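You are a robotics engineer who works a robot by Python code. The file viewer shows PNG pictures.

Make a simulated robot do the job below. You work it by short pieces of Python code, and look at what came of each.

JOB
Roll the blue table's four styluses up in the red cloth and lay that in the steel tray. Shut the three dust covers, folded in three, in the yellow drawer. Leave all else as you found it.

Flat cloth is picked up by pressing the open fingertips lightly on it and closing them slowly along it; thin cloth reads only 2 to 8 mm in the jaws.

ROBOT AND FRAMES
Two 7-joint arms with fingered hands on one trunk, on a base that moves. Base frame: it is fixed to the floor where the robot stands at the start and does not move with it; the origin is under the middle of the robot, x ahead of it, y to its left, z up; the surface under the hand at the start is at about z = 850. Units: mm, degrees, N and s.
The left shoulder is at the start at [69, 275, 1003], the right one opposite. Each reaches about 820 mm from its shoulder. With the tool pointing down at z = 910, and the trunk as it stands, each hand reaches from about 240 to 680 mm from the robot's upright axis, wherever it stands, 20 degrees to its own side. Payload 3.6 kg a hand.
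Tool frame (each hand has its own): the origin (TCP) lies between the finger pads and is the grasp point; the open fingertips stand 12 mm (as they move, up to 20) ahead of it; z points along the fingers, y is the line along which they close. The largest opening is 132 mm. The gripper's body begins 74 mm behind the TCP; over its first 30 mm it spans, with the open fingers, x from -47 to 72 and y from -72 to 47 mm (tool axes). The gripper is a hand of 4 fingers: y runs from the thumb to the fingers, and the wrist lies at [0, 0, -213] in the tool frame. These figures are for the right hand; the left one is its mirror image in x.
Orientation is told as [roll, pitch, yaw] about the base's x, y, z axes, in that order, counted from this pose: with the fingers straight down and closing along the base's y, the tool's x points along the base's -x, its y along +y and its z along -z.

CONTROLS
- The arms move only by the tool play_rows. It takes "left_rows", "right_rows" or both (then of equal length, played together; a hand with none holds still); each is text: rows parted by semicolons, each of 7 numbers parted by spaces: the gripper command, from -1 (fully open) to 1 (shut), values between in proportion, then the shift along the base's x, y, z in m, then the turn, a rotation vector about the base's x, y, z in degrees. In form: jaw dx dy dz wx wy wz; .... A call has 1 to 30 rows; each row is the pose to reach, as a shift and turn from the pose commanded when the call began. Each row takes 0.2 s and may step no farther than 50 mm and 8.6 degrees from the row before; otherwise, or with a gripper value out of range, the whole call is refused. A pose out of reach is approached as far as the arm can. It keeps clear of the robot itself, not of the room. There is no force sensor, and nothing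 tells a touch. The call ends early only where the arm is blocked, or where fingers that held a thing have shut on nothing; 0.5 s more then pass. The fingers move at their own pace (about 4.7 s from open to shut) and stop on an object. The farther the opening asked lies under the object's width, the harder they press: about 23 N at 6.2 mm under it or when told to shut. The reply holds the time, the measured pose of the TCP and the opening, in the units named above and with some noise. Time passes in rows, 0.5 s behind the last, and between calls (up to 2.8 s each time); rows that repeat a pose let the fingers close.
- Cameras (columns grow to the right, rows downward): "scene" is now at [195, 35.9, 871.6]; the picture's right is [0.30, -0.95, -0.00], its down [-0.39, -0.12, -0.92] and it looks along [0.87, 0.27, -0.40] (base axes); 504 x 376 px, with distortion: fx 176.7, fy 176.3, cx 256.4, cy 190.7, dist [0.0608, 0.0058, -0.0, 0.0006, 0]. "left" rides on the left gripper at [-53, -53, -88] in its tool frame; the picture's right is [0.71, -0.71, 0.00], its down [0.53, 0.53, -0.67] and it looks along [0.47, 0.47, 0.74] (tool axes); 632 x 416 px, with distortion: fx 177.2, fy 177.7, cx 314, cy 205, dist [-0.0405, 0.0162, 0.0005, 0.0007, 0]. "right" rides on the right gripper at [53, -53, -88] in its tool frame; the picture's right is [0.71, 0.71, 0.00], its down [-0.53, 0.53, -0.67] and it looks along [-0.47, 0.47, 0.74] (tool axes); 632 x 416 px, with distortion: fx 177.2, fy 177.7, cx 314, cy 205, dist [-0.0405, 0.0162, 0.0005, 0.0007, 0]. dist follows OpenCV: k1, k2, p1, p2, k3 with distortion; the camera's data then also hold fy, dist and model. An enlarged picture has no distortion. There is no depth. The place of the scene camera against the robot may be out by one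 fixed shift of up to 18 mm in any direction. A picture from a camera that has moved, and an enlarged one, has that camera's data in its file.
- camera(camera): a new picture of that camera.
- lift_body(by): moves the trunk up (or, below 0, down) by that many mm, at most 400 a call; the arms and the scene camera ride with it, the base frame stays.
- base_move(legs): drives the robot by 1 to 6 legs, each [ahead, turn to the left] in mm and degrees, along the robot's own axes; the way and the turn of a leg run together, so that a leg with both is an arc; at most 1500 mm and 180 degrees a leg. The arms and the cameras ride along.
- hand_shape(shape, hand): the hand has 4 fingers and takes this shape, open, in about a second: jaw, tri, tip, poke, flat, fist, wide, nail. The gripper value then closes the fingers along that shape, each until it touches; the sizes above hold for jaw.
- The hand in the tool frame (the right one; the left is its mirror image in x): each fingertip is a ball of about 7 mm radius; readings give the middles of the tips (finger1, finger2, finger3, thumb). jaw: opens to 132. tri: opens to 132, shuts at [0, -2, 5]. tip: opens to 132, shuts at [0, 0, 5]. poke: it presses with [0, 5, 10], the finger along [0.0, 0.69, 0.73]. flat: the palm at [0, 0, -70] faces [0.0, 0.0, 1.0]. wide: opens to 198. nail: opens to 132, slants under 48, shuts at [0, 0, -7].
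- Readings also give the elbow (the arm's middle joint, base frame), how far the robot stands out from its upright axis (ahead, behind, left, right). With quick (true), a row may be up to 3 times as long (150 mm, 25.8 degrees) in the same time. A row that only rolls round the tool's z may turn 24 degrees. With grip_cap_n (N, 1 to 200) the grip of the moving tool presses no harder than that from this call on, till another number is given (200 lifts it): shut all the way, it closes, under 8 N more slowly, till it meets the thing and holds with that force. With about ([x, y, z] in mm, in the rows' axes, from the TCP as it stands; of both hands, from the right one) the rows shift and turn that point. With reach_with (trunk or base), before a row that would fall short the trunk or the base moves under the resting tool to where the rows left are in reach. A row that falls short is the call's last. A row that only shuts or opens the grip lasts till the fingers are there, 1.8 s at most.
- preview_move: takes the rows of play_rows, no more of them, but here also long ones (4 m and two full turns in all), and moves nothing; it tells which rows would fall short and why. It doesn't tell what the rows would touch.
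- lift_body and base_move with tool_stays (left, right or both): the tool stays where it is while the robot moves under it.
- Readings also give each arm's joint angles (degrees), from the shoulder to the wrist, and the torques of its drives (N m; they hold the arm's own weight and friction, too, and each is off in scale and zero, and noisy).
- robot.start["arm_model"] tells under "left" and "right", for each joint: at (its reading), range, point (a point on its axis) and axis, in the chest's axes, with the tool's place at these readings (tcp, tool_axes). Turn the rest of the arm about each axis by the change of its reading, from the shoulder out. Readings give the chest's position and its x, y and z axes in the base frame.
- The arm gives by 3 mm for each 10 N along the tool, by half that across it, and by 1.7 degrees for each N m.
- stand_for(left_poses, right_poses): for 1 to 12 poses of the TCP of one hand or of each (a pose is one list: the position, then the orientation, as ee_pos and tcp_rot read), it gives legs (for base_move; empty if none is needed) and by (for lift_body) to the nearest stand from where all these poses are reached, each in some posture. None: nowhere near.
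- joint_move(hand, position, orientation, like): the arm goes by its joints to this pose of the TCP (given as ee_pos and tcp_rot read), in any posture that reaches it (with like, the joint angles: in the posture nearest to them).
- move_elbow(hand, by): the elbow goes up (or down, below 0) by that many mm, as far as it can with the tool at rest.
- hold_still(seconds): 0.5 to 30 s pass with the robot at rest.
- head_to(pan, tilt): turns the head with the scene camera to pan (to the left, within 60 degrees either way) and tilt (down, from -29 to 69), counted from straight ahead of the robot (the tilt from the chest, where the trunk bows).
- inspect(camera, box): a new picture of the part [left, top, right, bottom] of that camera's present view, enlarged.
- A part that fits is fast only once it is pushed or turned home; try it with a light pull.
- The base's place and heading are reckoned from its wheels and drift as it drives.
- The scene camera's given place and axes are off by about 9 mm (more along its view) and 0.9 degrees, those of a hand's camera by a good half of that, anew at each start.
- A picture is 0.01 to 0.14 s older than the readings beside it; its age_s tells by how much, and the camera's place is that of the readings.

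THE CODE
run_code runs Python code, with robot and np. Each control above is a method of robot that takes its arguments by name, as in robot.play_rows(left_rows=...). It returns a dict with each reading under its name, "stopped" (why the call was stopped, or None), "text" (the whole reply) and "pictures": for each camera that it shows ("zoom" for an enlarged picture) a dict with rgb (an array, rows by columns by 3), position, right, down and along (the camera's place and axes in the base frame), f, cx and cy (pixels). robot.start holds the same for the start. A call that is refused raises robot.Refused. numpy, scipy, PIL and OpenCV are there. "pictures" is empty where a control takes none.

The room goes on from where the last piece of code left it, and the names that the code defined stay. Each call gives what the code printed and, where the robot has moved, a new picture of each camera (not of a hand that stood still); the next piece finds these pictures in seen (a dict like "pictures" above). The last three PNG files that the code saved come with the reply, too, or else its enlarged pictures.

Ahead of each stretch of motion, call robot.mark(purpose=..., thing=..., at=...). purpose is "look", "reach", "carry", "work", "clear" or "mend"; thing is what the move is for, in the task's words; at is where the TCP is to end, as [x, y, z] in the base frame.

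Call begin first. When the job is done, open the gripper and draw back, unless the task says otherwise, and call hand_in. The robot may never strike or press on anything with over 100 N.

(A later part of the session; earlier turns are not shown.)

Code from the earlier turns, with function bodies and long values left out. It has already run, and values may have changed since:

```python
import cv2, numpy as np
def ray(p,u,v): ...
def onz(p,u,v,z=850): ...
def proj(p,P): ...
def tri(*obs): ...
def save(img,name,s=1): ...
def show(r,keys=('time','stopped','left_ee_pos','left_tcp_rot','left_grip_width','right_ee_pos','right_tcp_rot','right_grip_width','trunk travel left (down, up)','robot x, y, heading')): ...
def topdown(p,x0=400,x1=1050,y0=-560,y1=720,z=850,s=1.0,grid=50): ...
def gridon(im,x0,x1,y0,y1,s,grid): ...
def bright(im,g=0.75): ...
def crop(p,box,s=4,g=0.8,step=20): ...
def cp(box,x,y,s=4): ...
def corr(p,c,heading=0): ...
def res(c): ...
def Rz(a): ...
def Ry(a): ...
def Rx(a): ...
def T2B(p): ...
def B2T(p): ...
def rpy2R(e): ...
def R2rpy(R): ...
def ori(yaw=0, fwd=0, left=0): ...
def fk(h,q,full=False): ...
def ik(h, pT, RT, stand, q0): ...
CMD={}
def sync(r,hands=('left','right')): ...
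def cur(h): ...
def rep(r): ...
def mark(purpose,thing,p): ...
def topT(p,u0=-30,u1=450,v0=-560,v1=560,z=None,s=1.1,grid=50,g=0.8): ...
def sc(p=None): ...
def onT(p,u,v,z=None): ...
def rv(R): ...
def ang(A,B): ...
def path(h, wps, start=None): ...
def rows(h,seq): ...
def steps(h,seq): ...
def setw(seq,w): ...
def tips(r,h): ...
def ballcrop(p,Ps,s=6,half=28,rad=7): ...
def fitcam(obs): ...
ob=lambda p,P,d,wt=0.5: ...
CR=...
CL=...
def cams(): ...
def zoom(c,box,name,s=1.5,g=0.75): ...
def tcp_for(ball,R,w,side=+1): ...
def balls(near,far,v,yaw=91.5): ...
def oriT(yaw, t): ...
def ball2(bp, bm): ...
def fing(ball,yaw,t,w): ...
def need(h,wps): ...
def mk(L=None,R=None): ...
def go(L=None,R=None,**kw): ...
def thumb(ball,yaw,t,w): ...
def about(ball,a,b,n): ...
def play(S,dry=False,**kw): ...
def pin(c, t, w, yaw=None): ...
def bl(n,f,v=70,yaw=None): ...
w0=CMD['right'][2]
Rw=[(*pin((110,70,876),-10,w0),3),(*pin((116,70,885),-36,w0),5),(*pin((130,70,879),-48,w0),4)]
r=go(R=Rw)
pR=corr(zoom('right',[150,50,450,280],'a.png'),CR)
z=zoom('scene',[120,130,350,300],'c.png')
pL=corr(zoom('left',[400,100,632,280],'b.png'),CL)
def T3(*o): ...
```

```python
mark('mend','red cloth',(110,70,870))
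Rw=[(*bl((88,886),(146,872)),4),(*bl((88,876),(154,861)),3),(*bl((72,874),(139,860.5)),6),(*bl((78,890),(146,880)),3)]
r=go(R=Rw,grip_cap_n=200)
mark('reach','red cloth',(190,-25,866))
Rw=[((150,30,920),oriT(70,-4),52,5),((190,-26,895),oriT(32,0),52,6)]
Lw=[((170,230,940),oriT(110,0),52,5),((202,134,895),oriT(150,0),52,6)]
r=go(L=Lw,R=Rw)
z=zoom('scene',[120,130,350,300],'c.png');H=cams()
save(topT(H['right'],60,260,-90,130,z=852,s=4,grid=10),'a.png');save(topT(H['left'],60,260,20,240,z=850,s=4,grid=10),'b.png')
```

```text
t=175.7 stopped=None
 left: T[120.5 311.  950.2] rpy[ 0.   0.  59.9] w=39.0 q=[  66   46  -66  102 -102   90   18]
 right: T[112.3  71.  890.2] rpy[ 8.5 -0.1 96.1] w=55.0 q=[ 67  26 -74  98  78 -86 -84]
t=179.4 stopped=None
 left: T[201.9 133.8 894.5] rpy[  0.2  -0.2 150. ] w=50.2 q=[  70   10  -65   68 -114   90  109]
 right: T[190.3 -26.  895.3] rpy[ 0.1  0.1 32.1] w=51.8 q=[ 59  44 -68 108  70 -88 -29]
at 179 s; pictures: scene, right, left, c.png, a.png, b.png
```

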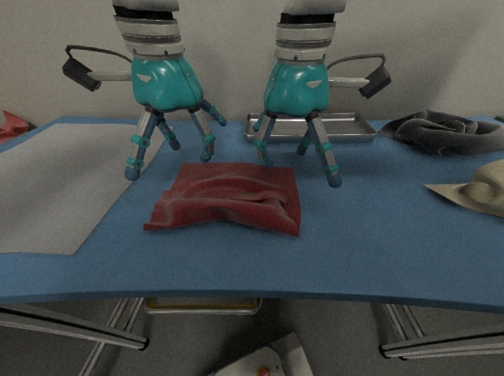

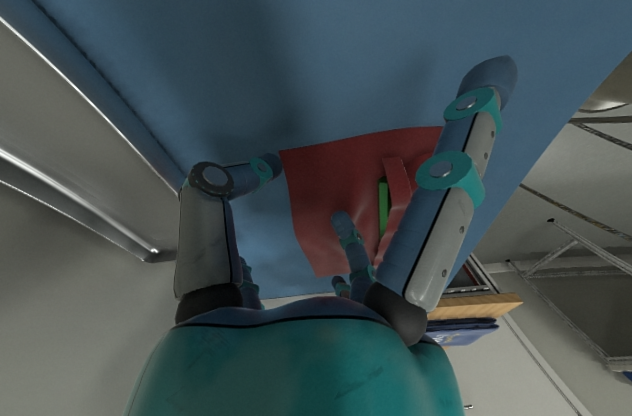

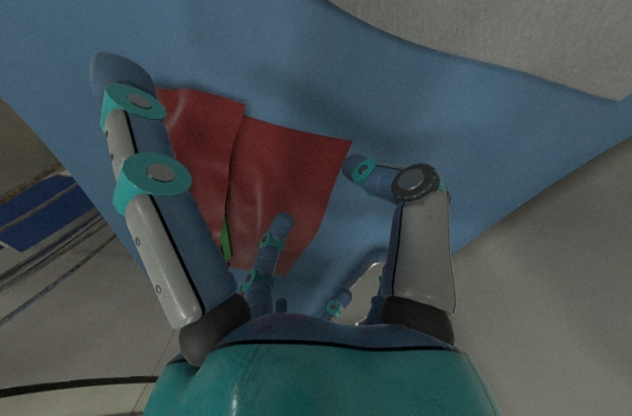

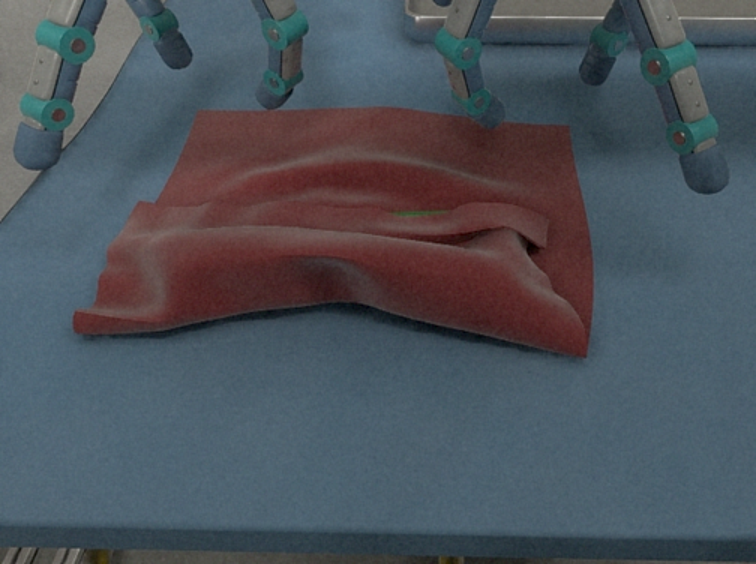

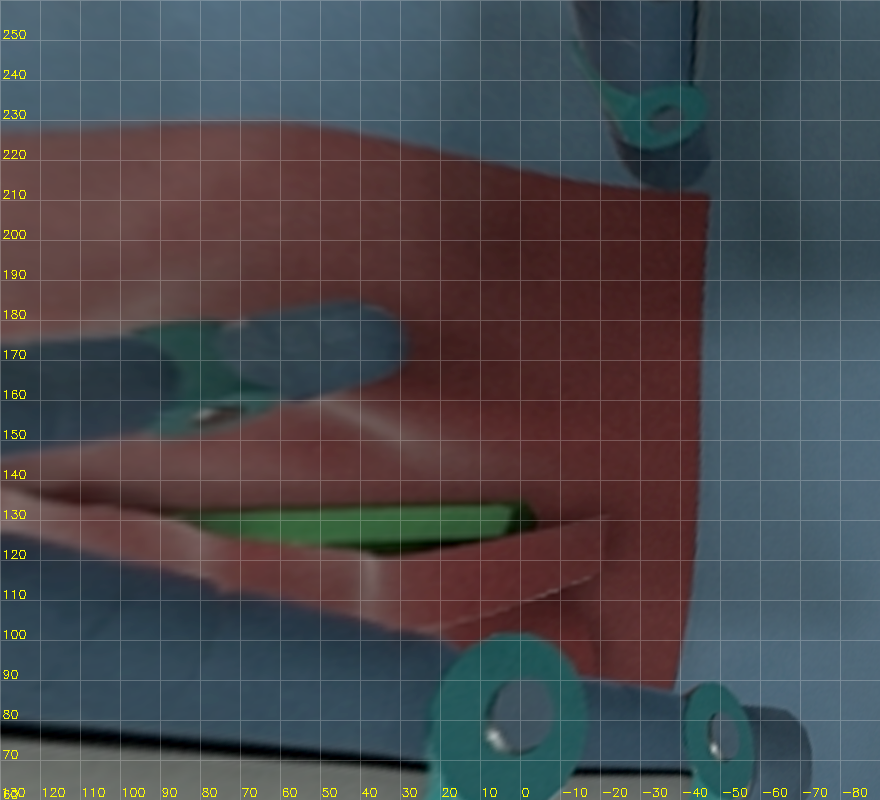

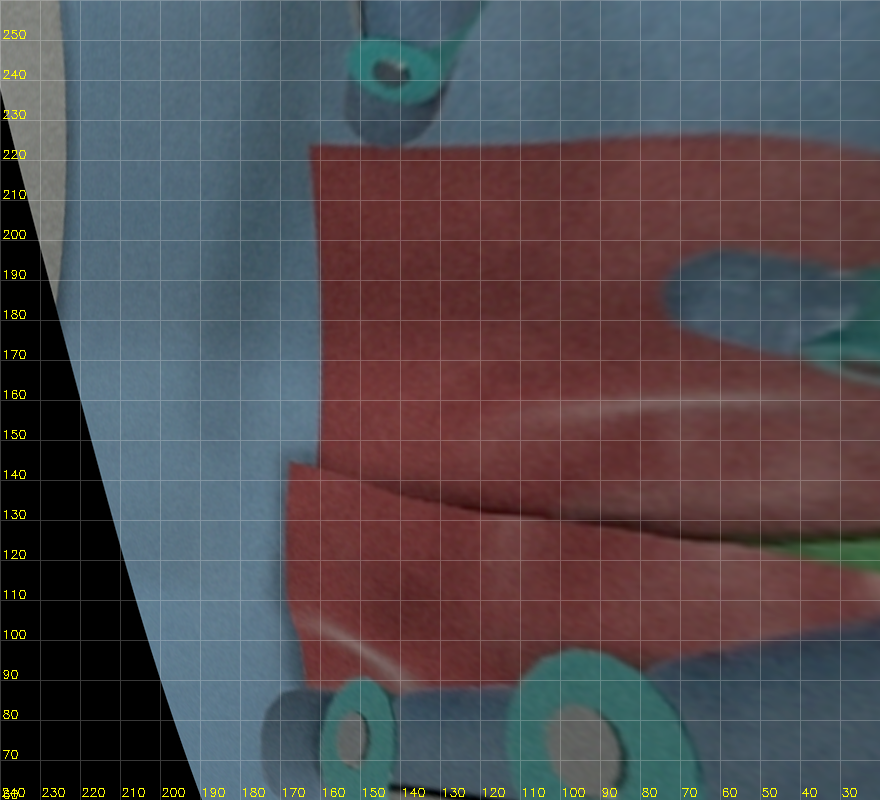

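```python
mark('work','red cloth',(191,-11,863))
r=go(R=[(*pin((191,-11,872),0,52,24),3),(*pin((191,-11,857.8),0,52,24),4)]);print([B2T(t) for t in tips(r,'right')])
r=go(R=[(*pin((191,-11.5,857.8),0,28,24),10)]);print([B2T(t) for t in tips(r,'right')])
pR=corr(zoom('right',[200,100,440,300],'a.png'),CR);z=zoom('scene',[120,130,350,300],'c.png')
```

```text
t=180.9 stopped=None
 left: T[201.6 134.2 894.7] rpy[  0.2  -0.2 149.9] w=50.2 q=[  70   10  -65   68 -114   90  109]
 right: T[190.7 -10.4 864.1] rpy[-0.1  0.  24.1] w=51.8 q=[ 57  39 -70 103  66 -86 -22]
[array([102.7, -49.3, 874.2]), array([177.4,  18.8, 859. ]), array([276.7,  28. , 872.5]), array([203.9, -40.4, 858.8])]
!! time: 182.4
left_ee_pos: [678.6, 221.8, 894.6]
left_tcp_rot: [0.2, -0.2, 156.6]
left_grip_width: 50.2
left_shape: tip
left_fingertips: [[-96.0, 0.4, -10.0], [0.0, 32.1, 6.4], [96.1, -0.8, -9.6], [0.5, -32.4, 5.3]]
left_joint angles: [69.6, 9.7, -65.4, 68.1, -113.7, 89.7, 108.6]
left_joint torques: [16.27, 2.91, 4.79, 2.0, -0.04, 0.06, 0.06]
left_elbow: [447.1, 395.0, 1122.9]
right_ee_pos: [683.8, 77.2, 863.9]
right_tcp_rot: [-0.1, 0.0, 30.8]
right_grip_width: 47.7
right_shape: tip
right_fingerti
t=182.4 stopped=stopped in row 2 (right hand): the held thing left the tool; the commanded pose is now the measured one
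 left: T[201.6 134.2 894.6] rpy[  0.2  -0.2 149.9] w=50.2 q=[  70   10  -65   68 -114   90  109]
 right: T[189.9 -10.  863.9] rpy[-0.1  0.  24.1] w=47.7 q=[ 57  39 -70 103  66 -86 -22]
[array([101.9, -48.9, 874. ]), array([179. ,  17.6, 859.5]), array([271.6,  27. , 867.1]), array([202.6, -37.4, 859.1])]
at 183 s; pictures: scene, right, a.png, c.png
```

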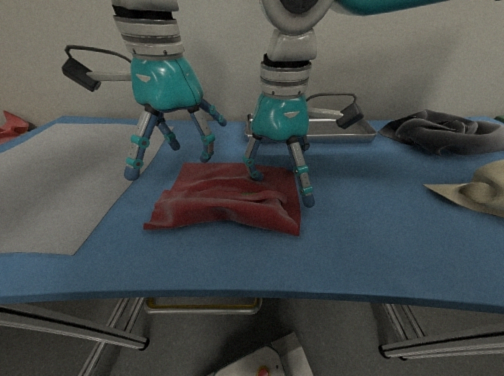

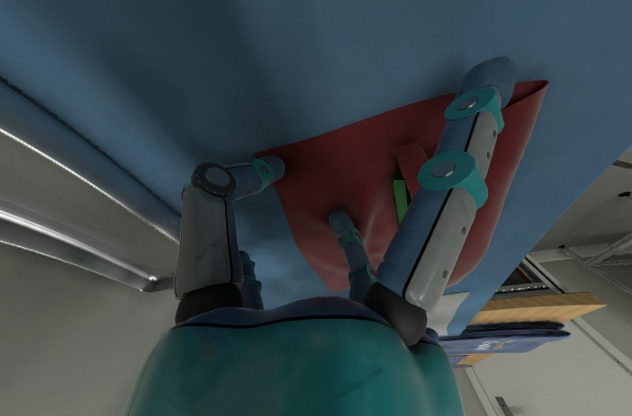

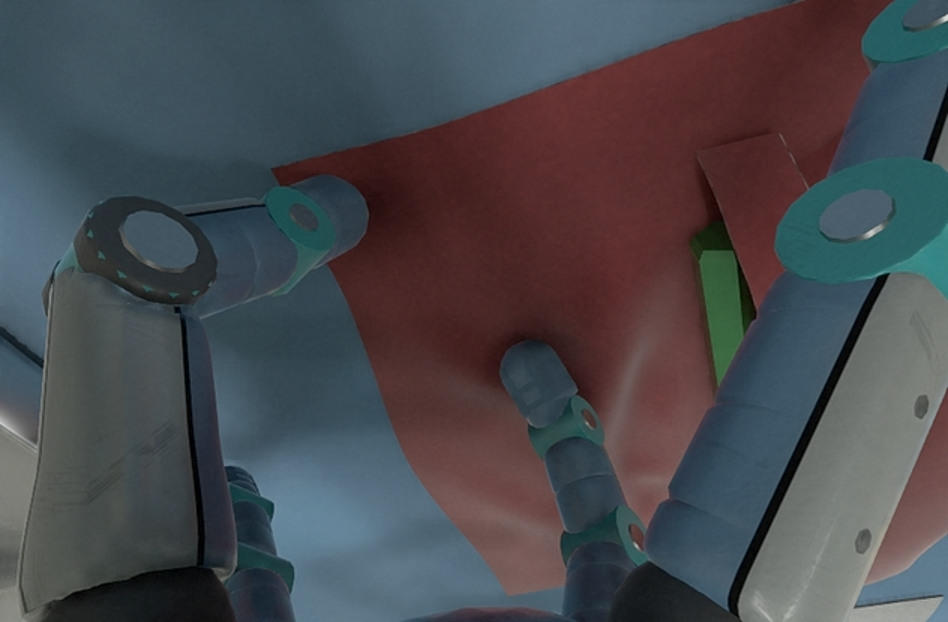

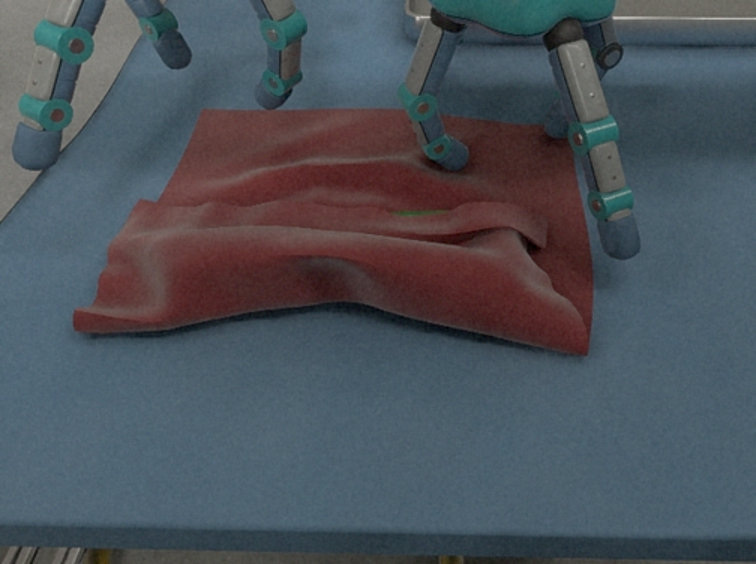

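```python
CMD['right'][2]=47
r=go(R=[(*pin((190.5,-11,858.3),0,26,24),6)]);print([B2T(t) for t in tips(r,'right')])
pR=corr(zoom('right',[200,100,440,300],'a.png'),CR);z=zoom('scene',[120,130,350,300],'c.png')
```

```text
!! time: 184.8
left_ee_pos: [678.7, 221.8, 894.5]
left_tcp_rot: [0.2, -0.2, 156.6]
left_grip_width: 50.2
left_shape: tip
left_fingertips: [[-96.0, 0.4, -10.0], [0.0, 32.1, 6.4], [96.1, -0.8, -9.6], [0.5, -32.4, 5.3]]
left_joint angles: [69.6, 9.7, -65.4, 68.1, -113.7, 89.7, 108.6]
left_joint torques: [16.18, 2.85, 4.8, 2.02, -0.03, 0.09, 0.04]
left_elbow: [447.1, 395.0, 1122.9]
right_ee_pos: [685.2, 75.1, 864.0]
right_tcp_rot: [-0.2, 0.1, 30.8]
right_grip_width: 33.9
right_shape: tip
right_fingerti
t=184.8 stopped=stopped in row 4 (right hand): the held thing left the tool; the commanded pose is now the measured one
 left: T[201.7 134.2 894.5] rpy[  0.2  -0.2 149.9] w=50.2 q=[  70   10  -65   68 -114   90  109]
 right: T[191.1 -12.3 864. ] rpy[-0.2  0.1 24.1] w=33.9 q=[ 57  39 -69 103  66 -86 -22]
[array([103. , -52. , 872.7]), array([181.5,   8.8, 859.3]), array([278.3,  27.3, 872.5]), array([199.5, -32.3, 859.6])]
at 185 s; pictures: scene, right, a.png, c.png
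```

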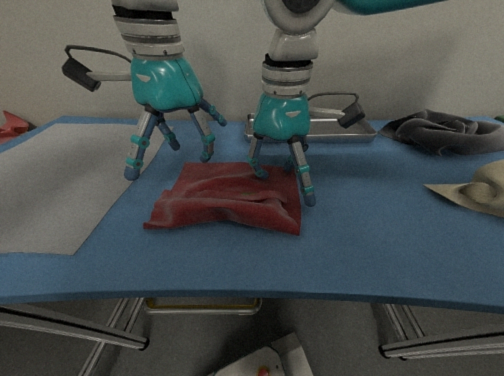

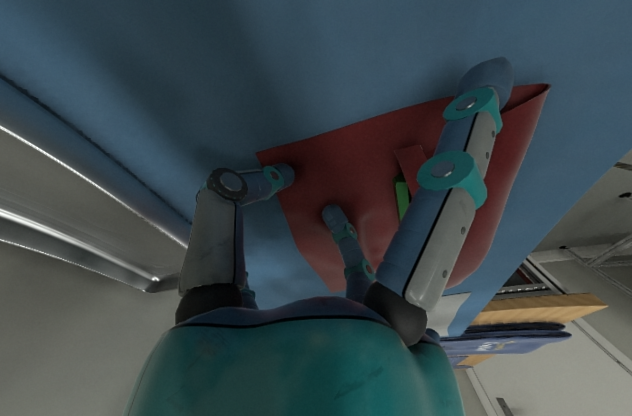

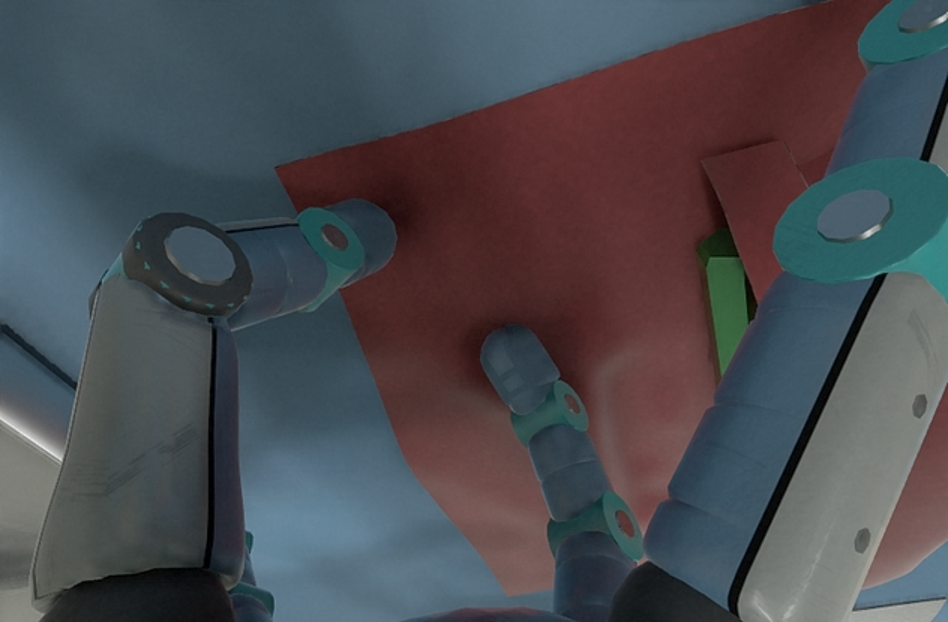

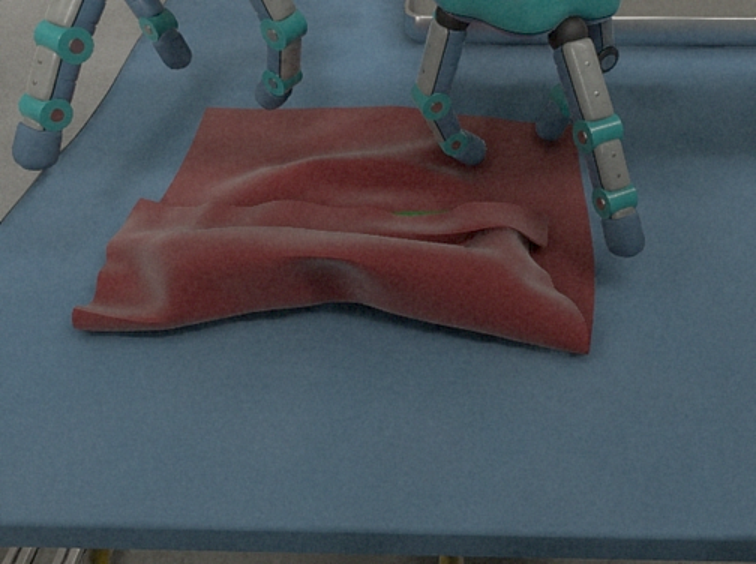

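```python
c=onT(pR,275/1.5,167/1.5,851.5);print(c)
CMD['right'][2]=34
b0=np.array([c[0]-9,c[1]+10,0]);d=np.array([-0.78,0.62,0])
Rw=[(*thumb(b0+[0,0,868],38,-6,44),3),(*thumb(b0+[0,0,857.8],52,-14,60),4),(*thumb(b0+[0,0,857.8],52,-14,60),1),(*thumb(b0+22*d+[0,0,857.8],52,-14,60),9)]
r=go(R=Rw);print([B2T(t) for t in tips(r,'right')])
pR=corr(zoom('right',[200,100,440,300],'a.png'),CR);z=zoom('scene',[120,130,350,300],'c.png');save(topT(pR,100,260,-80,80,z=853,s=5,grid=10),'b.png')
```

```text
[211.6 -50.7 851.5]
t=188.6 stopped=None
 left: T[201.7 134.2 894.6] rpy[  0.2  -0.2 149.9] w=50.2 q=[  70   10  -65   68 -114   90  109]
 right: T[158.5  -6.  872. ] rpy[13.9  0.  52.1] w=58.2 q=[ 55  43 -67 106  77 -78 -54]
[array([101. , -83.7, 880.2]), array([129.2,  16.1, 875.9]), array([218.6,  68.6, 880.6]), array([184.4, -26.3, 858.9])]
at 189 s; pictures: scene, right, a.png, c.png, b.png
```

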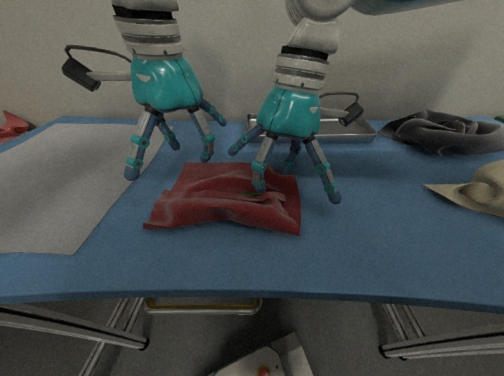

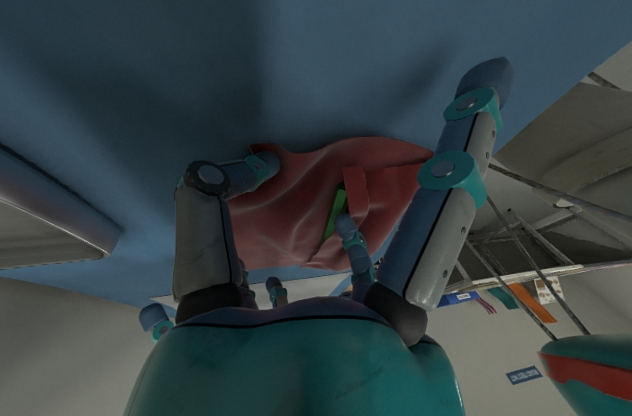

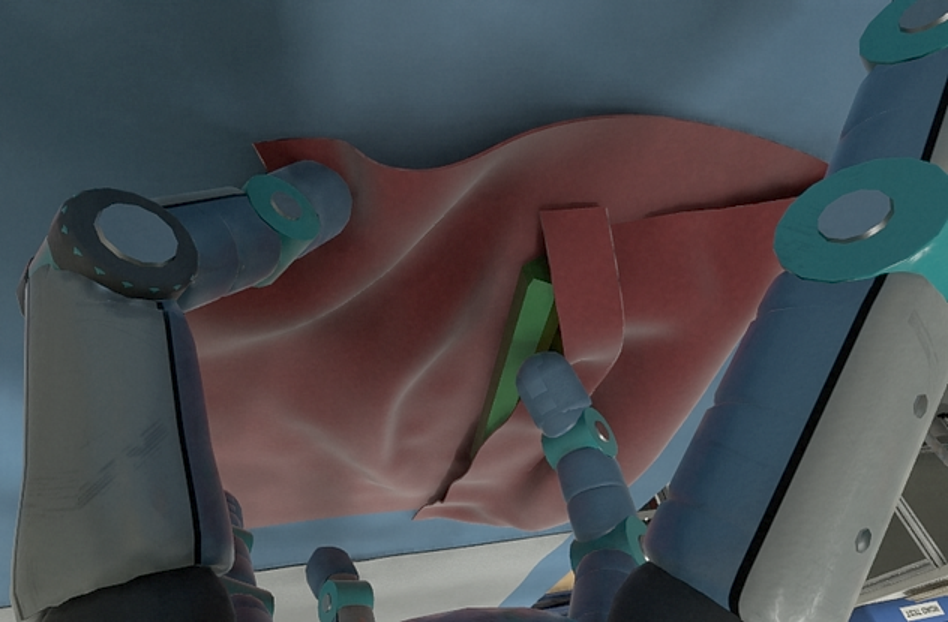

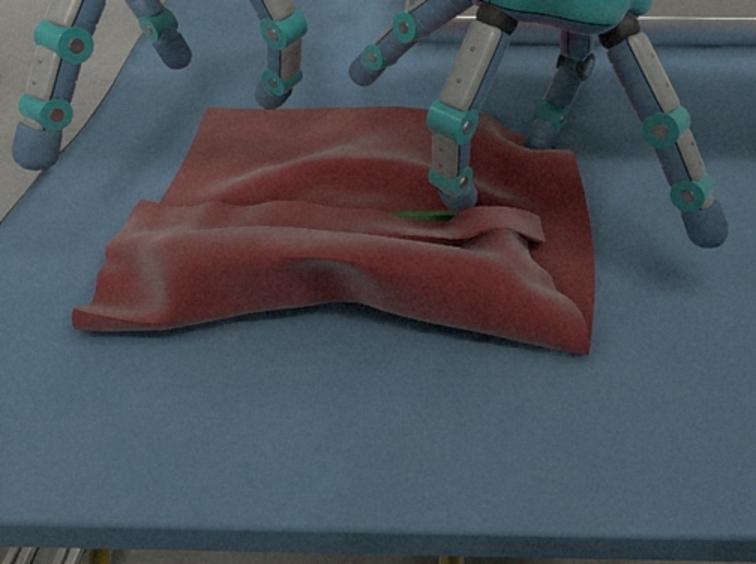

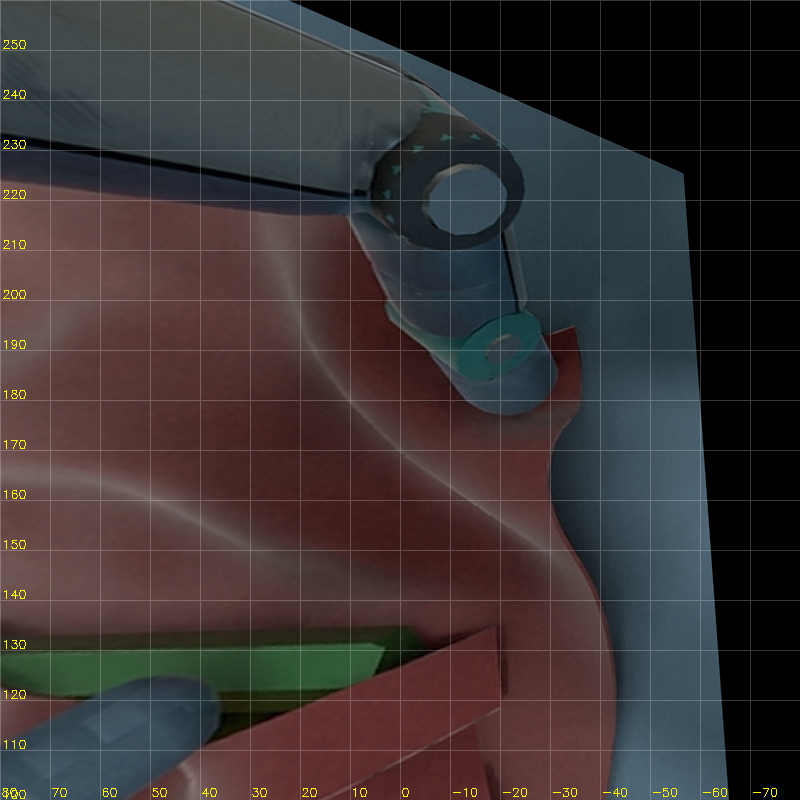

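```python
Rw=[(*ball2((148,4,870),(183,-25,858)),4),(*ball2((153,0,859.5),(181,-23.5,858)),4),(*ball2((168,-13,858.6),(179,-22,858.6))[:2],0,5)]
r=go(R=Rw);print([B2T(t) for t in tips(r,'right')])
pR=corr(zoom('right',[230,120,410,270],'a.png'),CR);z=zoom('scene',[120,130,350,300],'c.png');H=cams();save(topT(H['left'],100,260,40,200,z=850,s=5,grid=10),'b.png')
```

```text
t=191.7 stopped=None
 left: T[201.1 134.6 895. ] rpy[  0.2  -0.1 149.9] w=50.2 q=[  70   10  -65   68 -114   90  109]
 right: T[172.3 -16.5 867.4] rpy[ 0.2 -0.5 50.8] w=0.0 q=[ 58  41 -72 108  67 -84 -45]
[array([110.8, -91.4, 877.2]), array([167.3, -11.9, 859.1]), array([232.4,  58. , 876.9]), array([177.4, -20.5, 860. ])]
at 193 s; pictures: scene, right, a.png, c.png, b.png
```

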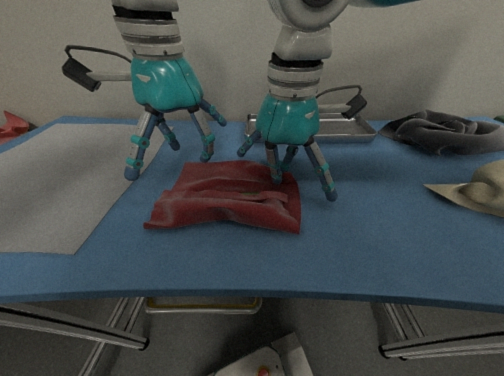

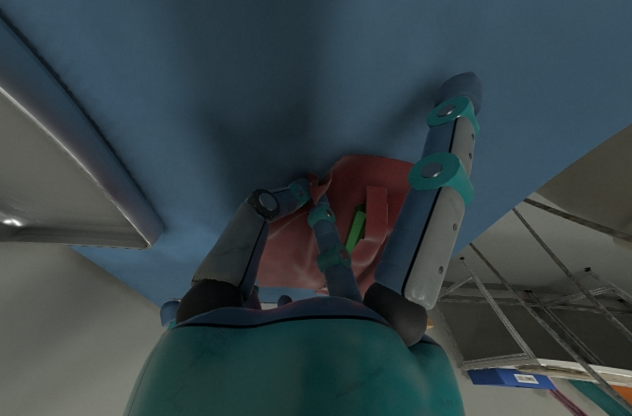

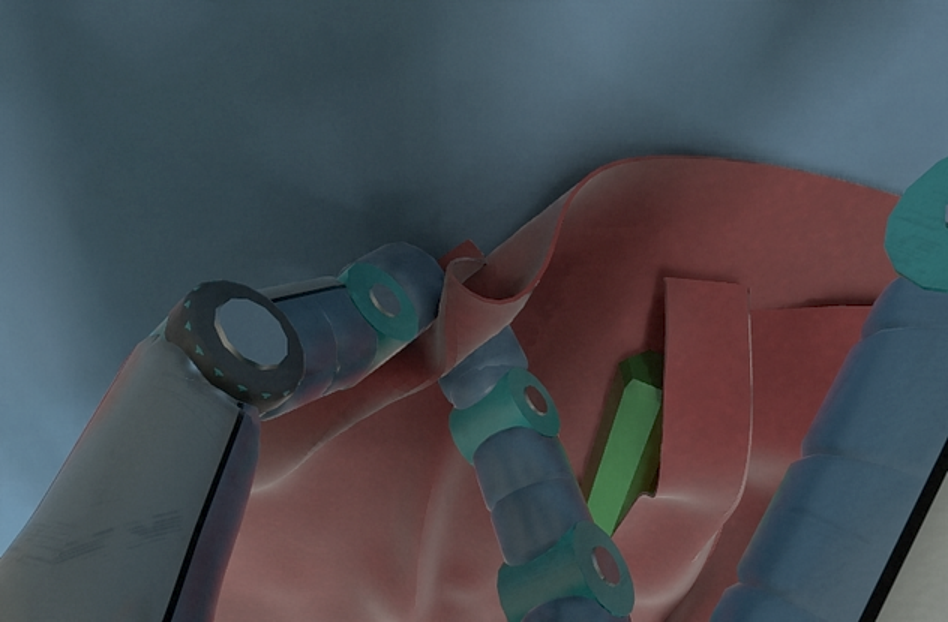

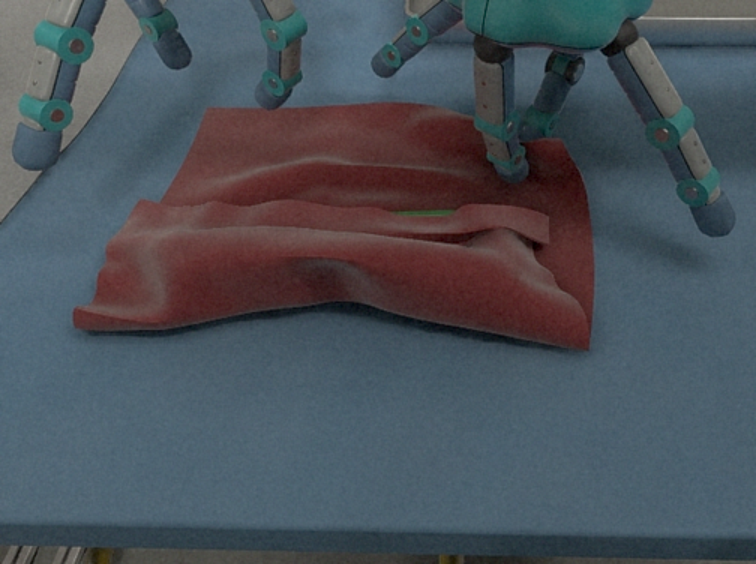

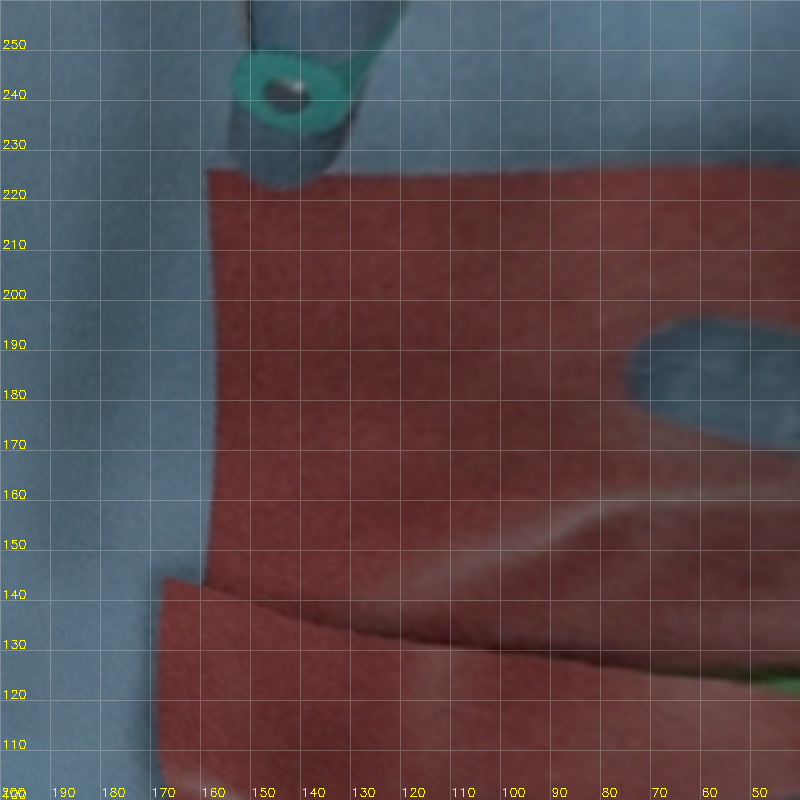

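```python
mark('work','red cloth',(186,122,864))
b0=np.array([217,149,0.]);d=np.array([-0.68,-0.73,0])
Lw=[(*thumb(b0+[0,0,868],142,-10,58),4),(*thumb(b0+[0,0,856.6],140,-14,58),3),(*thumb(b0+[0,0,856.6],140,-14,58),1),(*thumb(b0+23*d+[0,0,856.6],140,-14,58),9)]
Rw=[((170,-26,880),oriT(42,0),0,4),((168,-30,882),oriT(38,0),0,3),(None,None,0,1),(None,None,0,9)]
r=go(L=Lw,R=Rw);print([B2T(t) for t in tips(r,'left')],r['right_fingertips'])
pL=corr(zoom('left',[200,100,440,300],'a.png'),CL);z=zoom('scene',[120,130,350,300],'c.png');save(topT(pL,100,260,40,200,z=851,s=5,grid=10),'b.png')
```

```text
t=196.6 stopped=None
 left: T[179.  106.7 870.1] rpy[ 14.1  -0.1 140. ] w=56.6 q=[  66    7  -63   62 -105   87   92]
 right: T[168.  -29.7 882. ] rpy[ 0.  -0.1 37.8] w=0.0 q=[ 57  44 -70 112  67 -87 -31]
[array([106.8, 170. , 880.1]), array([155.1,  78.5, 873.5]), array([254.6,  47.4, 879. ]), array([199. , 131.1, 856.6])] [[75.0, 0.0, 4.6], [0.1, 4.8, 10.3], [-75.0, 0.2, 4.4], [-0.4, -6.0, 5.7]]
at 197 s; pictures: scene, right, left, a.png, c.png, b.png
```

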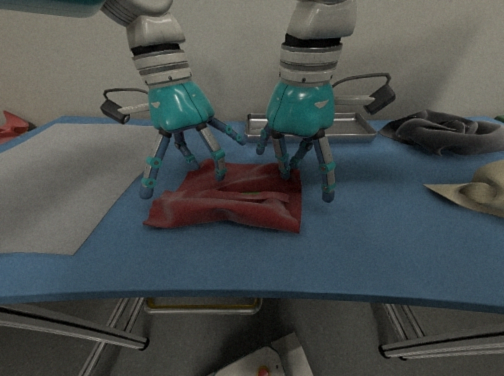

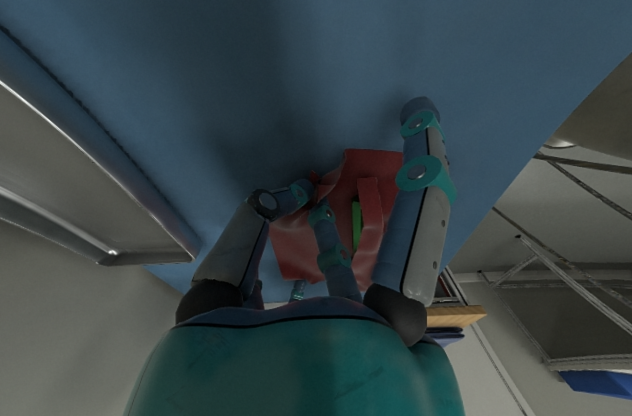

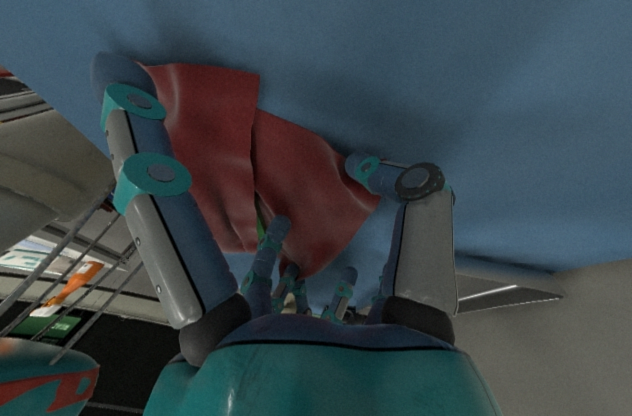

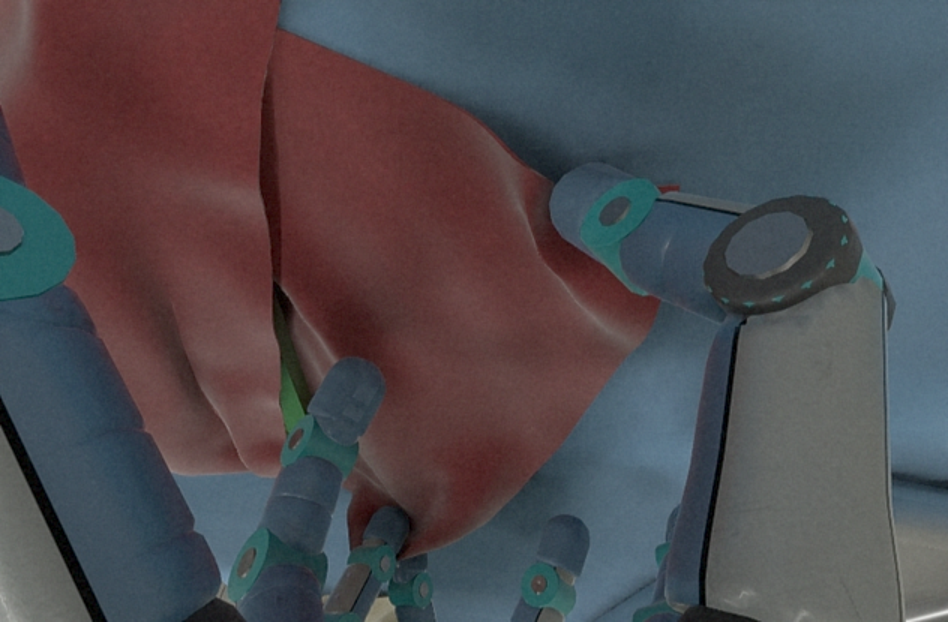

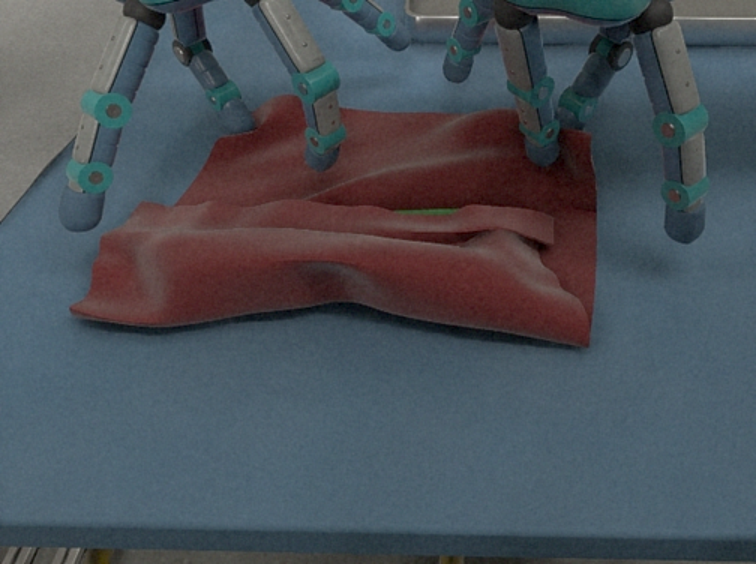

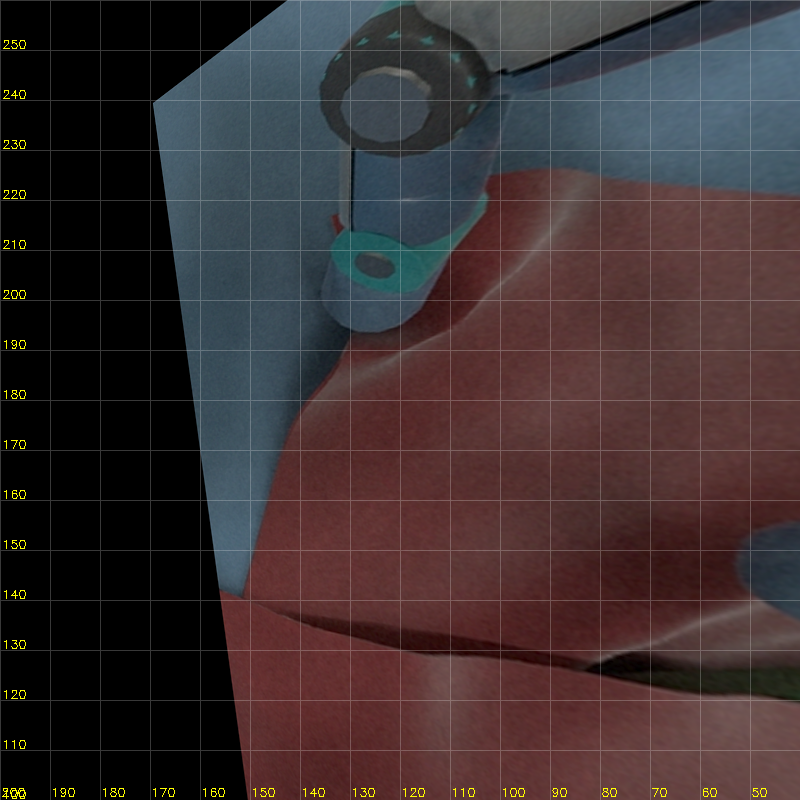

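```python
Lw=[(*ball2((174,98,868),(200,129.5,856.6)),4),(*ball2((179,103,858),(199,127,856.6)),4),(*ball2((188.5,114,857.6),(197.5,125,857.6))[:2],0,5)]
r=go(L=Lw);print([B2T(t) for t in tips(r,'left')])
pL=corr(zoom('left',[230,120,410,270],'a.png'),CL);z=zoom('scene',[120,130,350,300],'c.png')
```

```text
t=199.6 stopped=None
 left: T[192.5 119.7 862.3] rpy[  0.5  -0.1 140.3] w=10.2 q=[  68    8  -69   66 -114   86  100]
 right: T[168.1 -29.6 882. ] rpy[ 0.  -0.1 37.8] w=0.0 q=[ 57  44 -70 112  67 -87 -31]
[array([127.5, 173.4, 862. ]), array([189.5, 115.7, 859.8]), array([255.3,  67.5, 861.5]), array([196.7, 125.1, 859.3])]
at 200 s; pictures: scene, left, a.png, c.png
```

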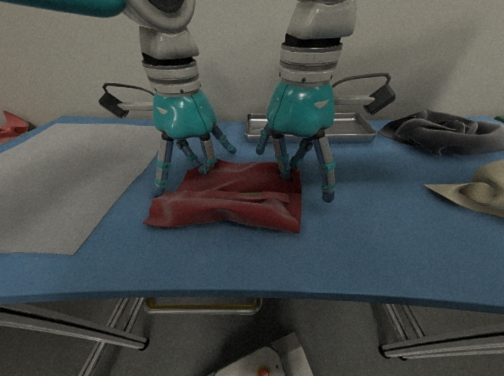

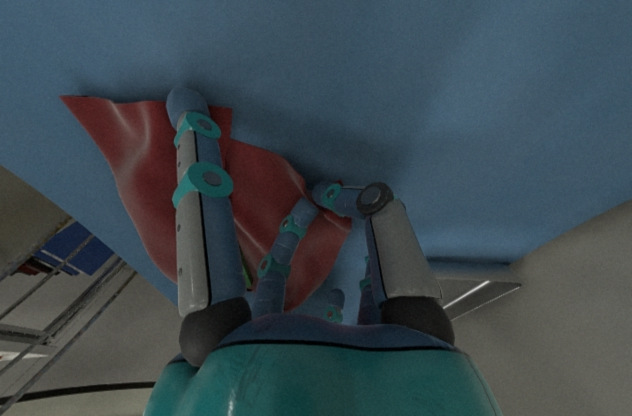

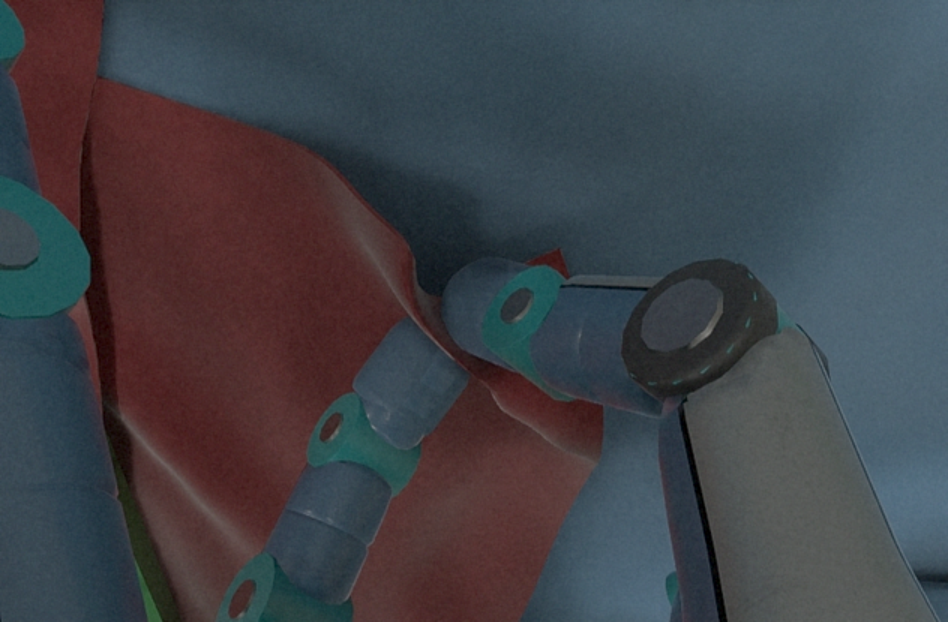

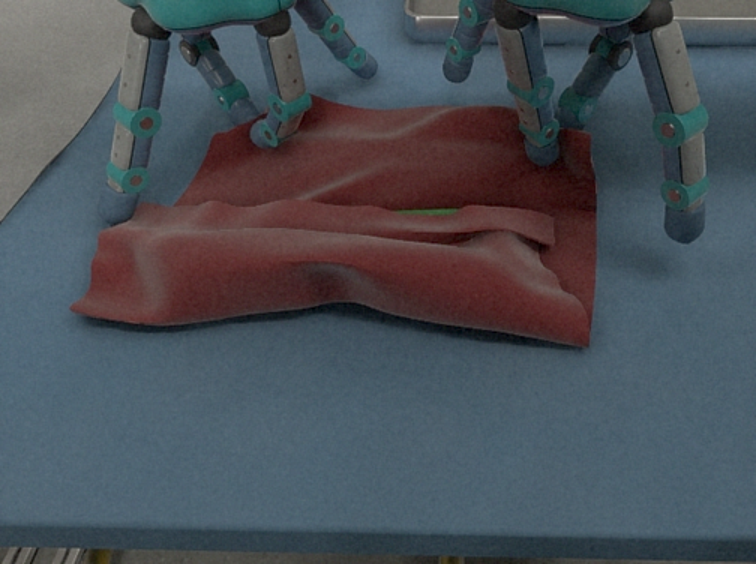

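```python
mark('work','red cloth',(120,-20,903))
Lw=[((182,134,888),oriT(134,0),0,4),((150,144,918),oriT(122,4),0,4),((122,144,925),oriT(116,8),0,4)]
Rw=[((162,-25,888),oriT(44,0),0,4),((140,-20,902),oriT(56,4),0,4),((118,-20,906),oriT(62,8),0,4)]
r=go(L=Lw,R=Rw)
pR=corr(zoom('right',[200,80,480,300],'a.png'),CR);pL=corr(zoom('left',[150,80,430,300],'b.png'),CL);z=zoom('scene',[120,130,350,300],'c.png')
```

```text
t=202.9 stopped=None
 left: T[121.2 143.6 925. ] rpy[ -7.7   0.  115.8] w=10.2 q=[  70   22  -72  102 -116   93   97]
 right: T[118.6 -18.4 906.8] rpy[-7.7 -0.3 62. ] w=0.0 q=[ 64  38 -76 122  64 -95 -38]
at 203 s; pictures: scene, right, left, a.png, b.png, c.png
```

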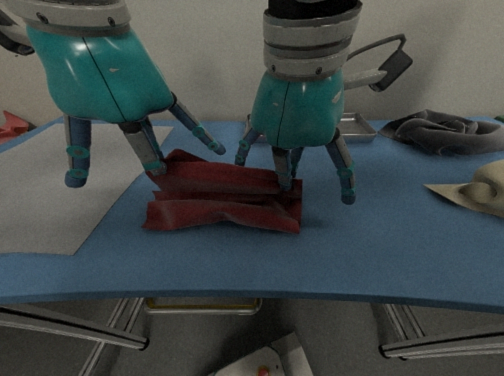

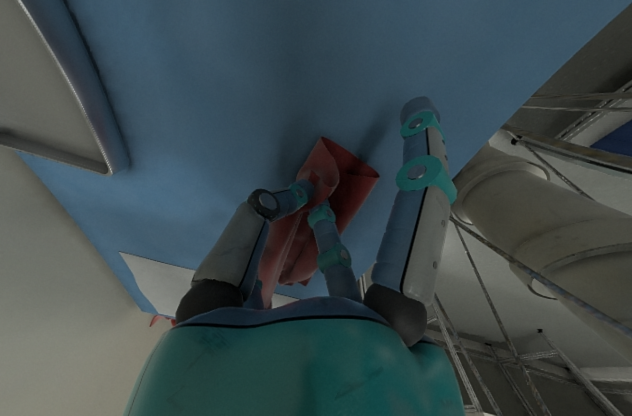

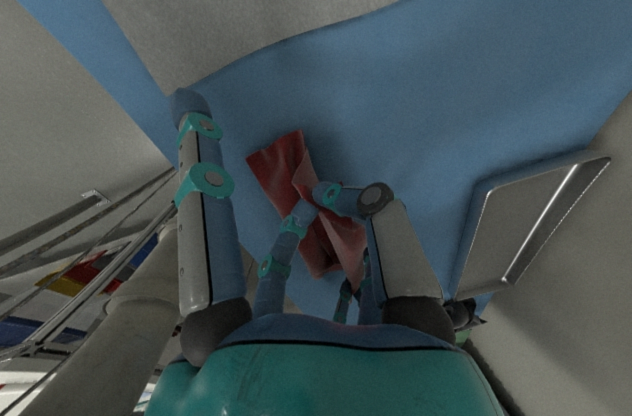

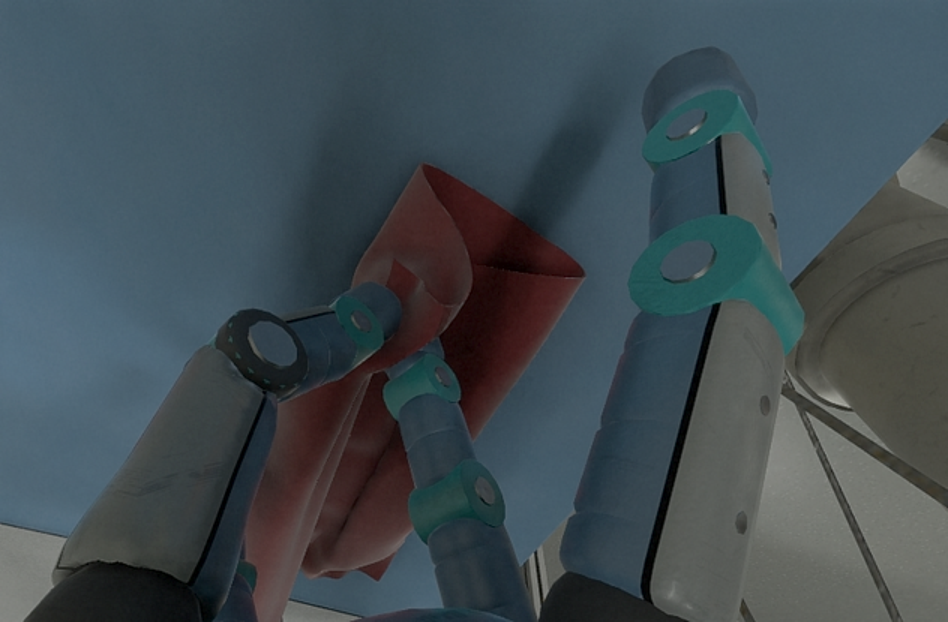

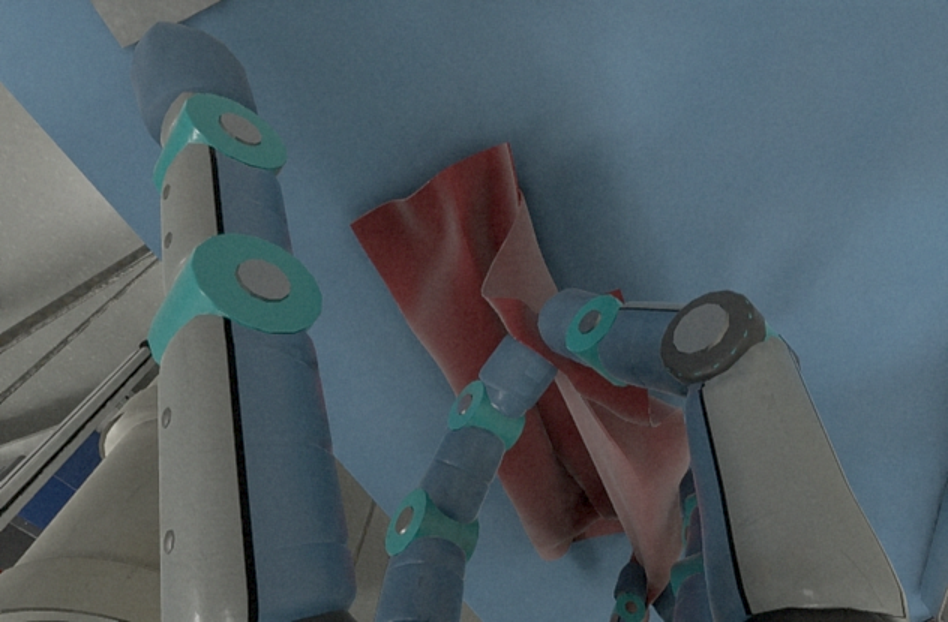

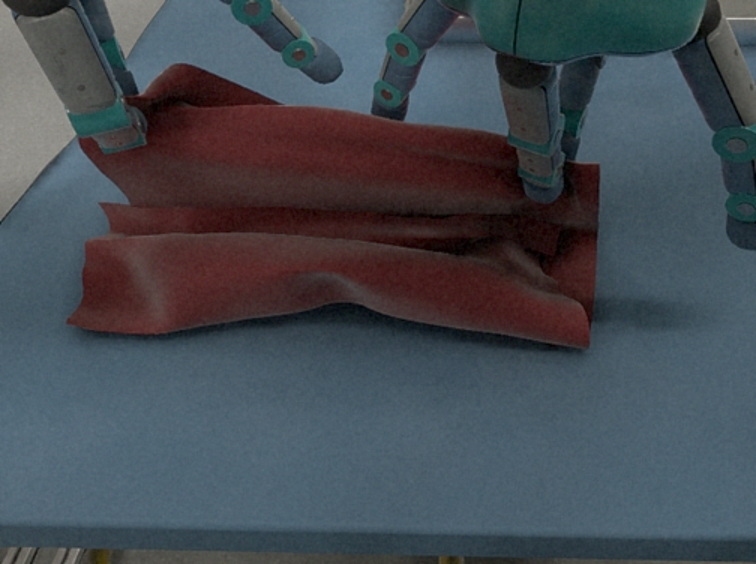

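```python
mark('work','red cloth',(62,-20,882))
for f in (18,12,6):
    Lw=[((88,144,910),ori(112,min(f,10)),0,4),((60,144,884),ori(106,f),0,5)]
    Rw=[((90,-20,898),ori(64,min(f,10)),0,4),((63,-20,884),ori(66,f),0,5)]
    if go(L=Lw,R=Rw,dry=True): break
r=go(L=Lw,R=Rw)
pR=corr(zoom('right',[130,40,450,280],'a.png'),CR);pL=corr(zoom('left',[190,40,510,280],'b.png'),CL);z=zoom('scene',[120,130,350,300],'c.png')
```

```text
preview: every row is in reach
t=205.3 stopped=None
 left: T[ 59.9 143.5 883.7] rpy[-17.    4.8 105.1] w=10.2 q=[  62   28  -81  120 -135   88  101]
 right: T[ 62.7 -19.9 884.3] rpy[-16.5  -7.7  66.9] w=0.0 q=[  61   31  -87  132   44 -102  -25]
at 205 s; pictures: scene, right, left, a.png, b.png, c.png
```

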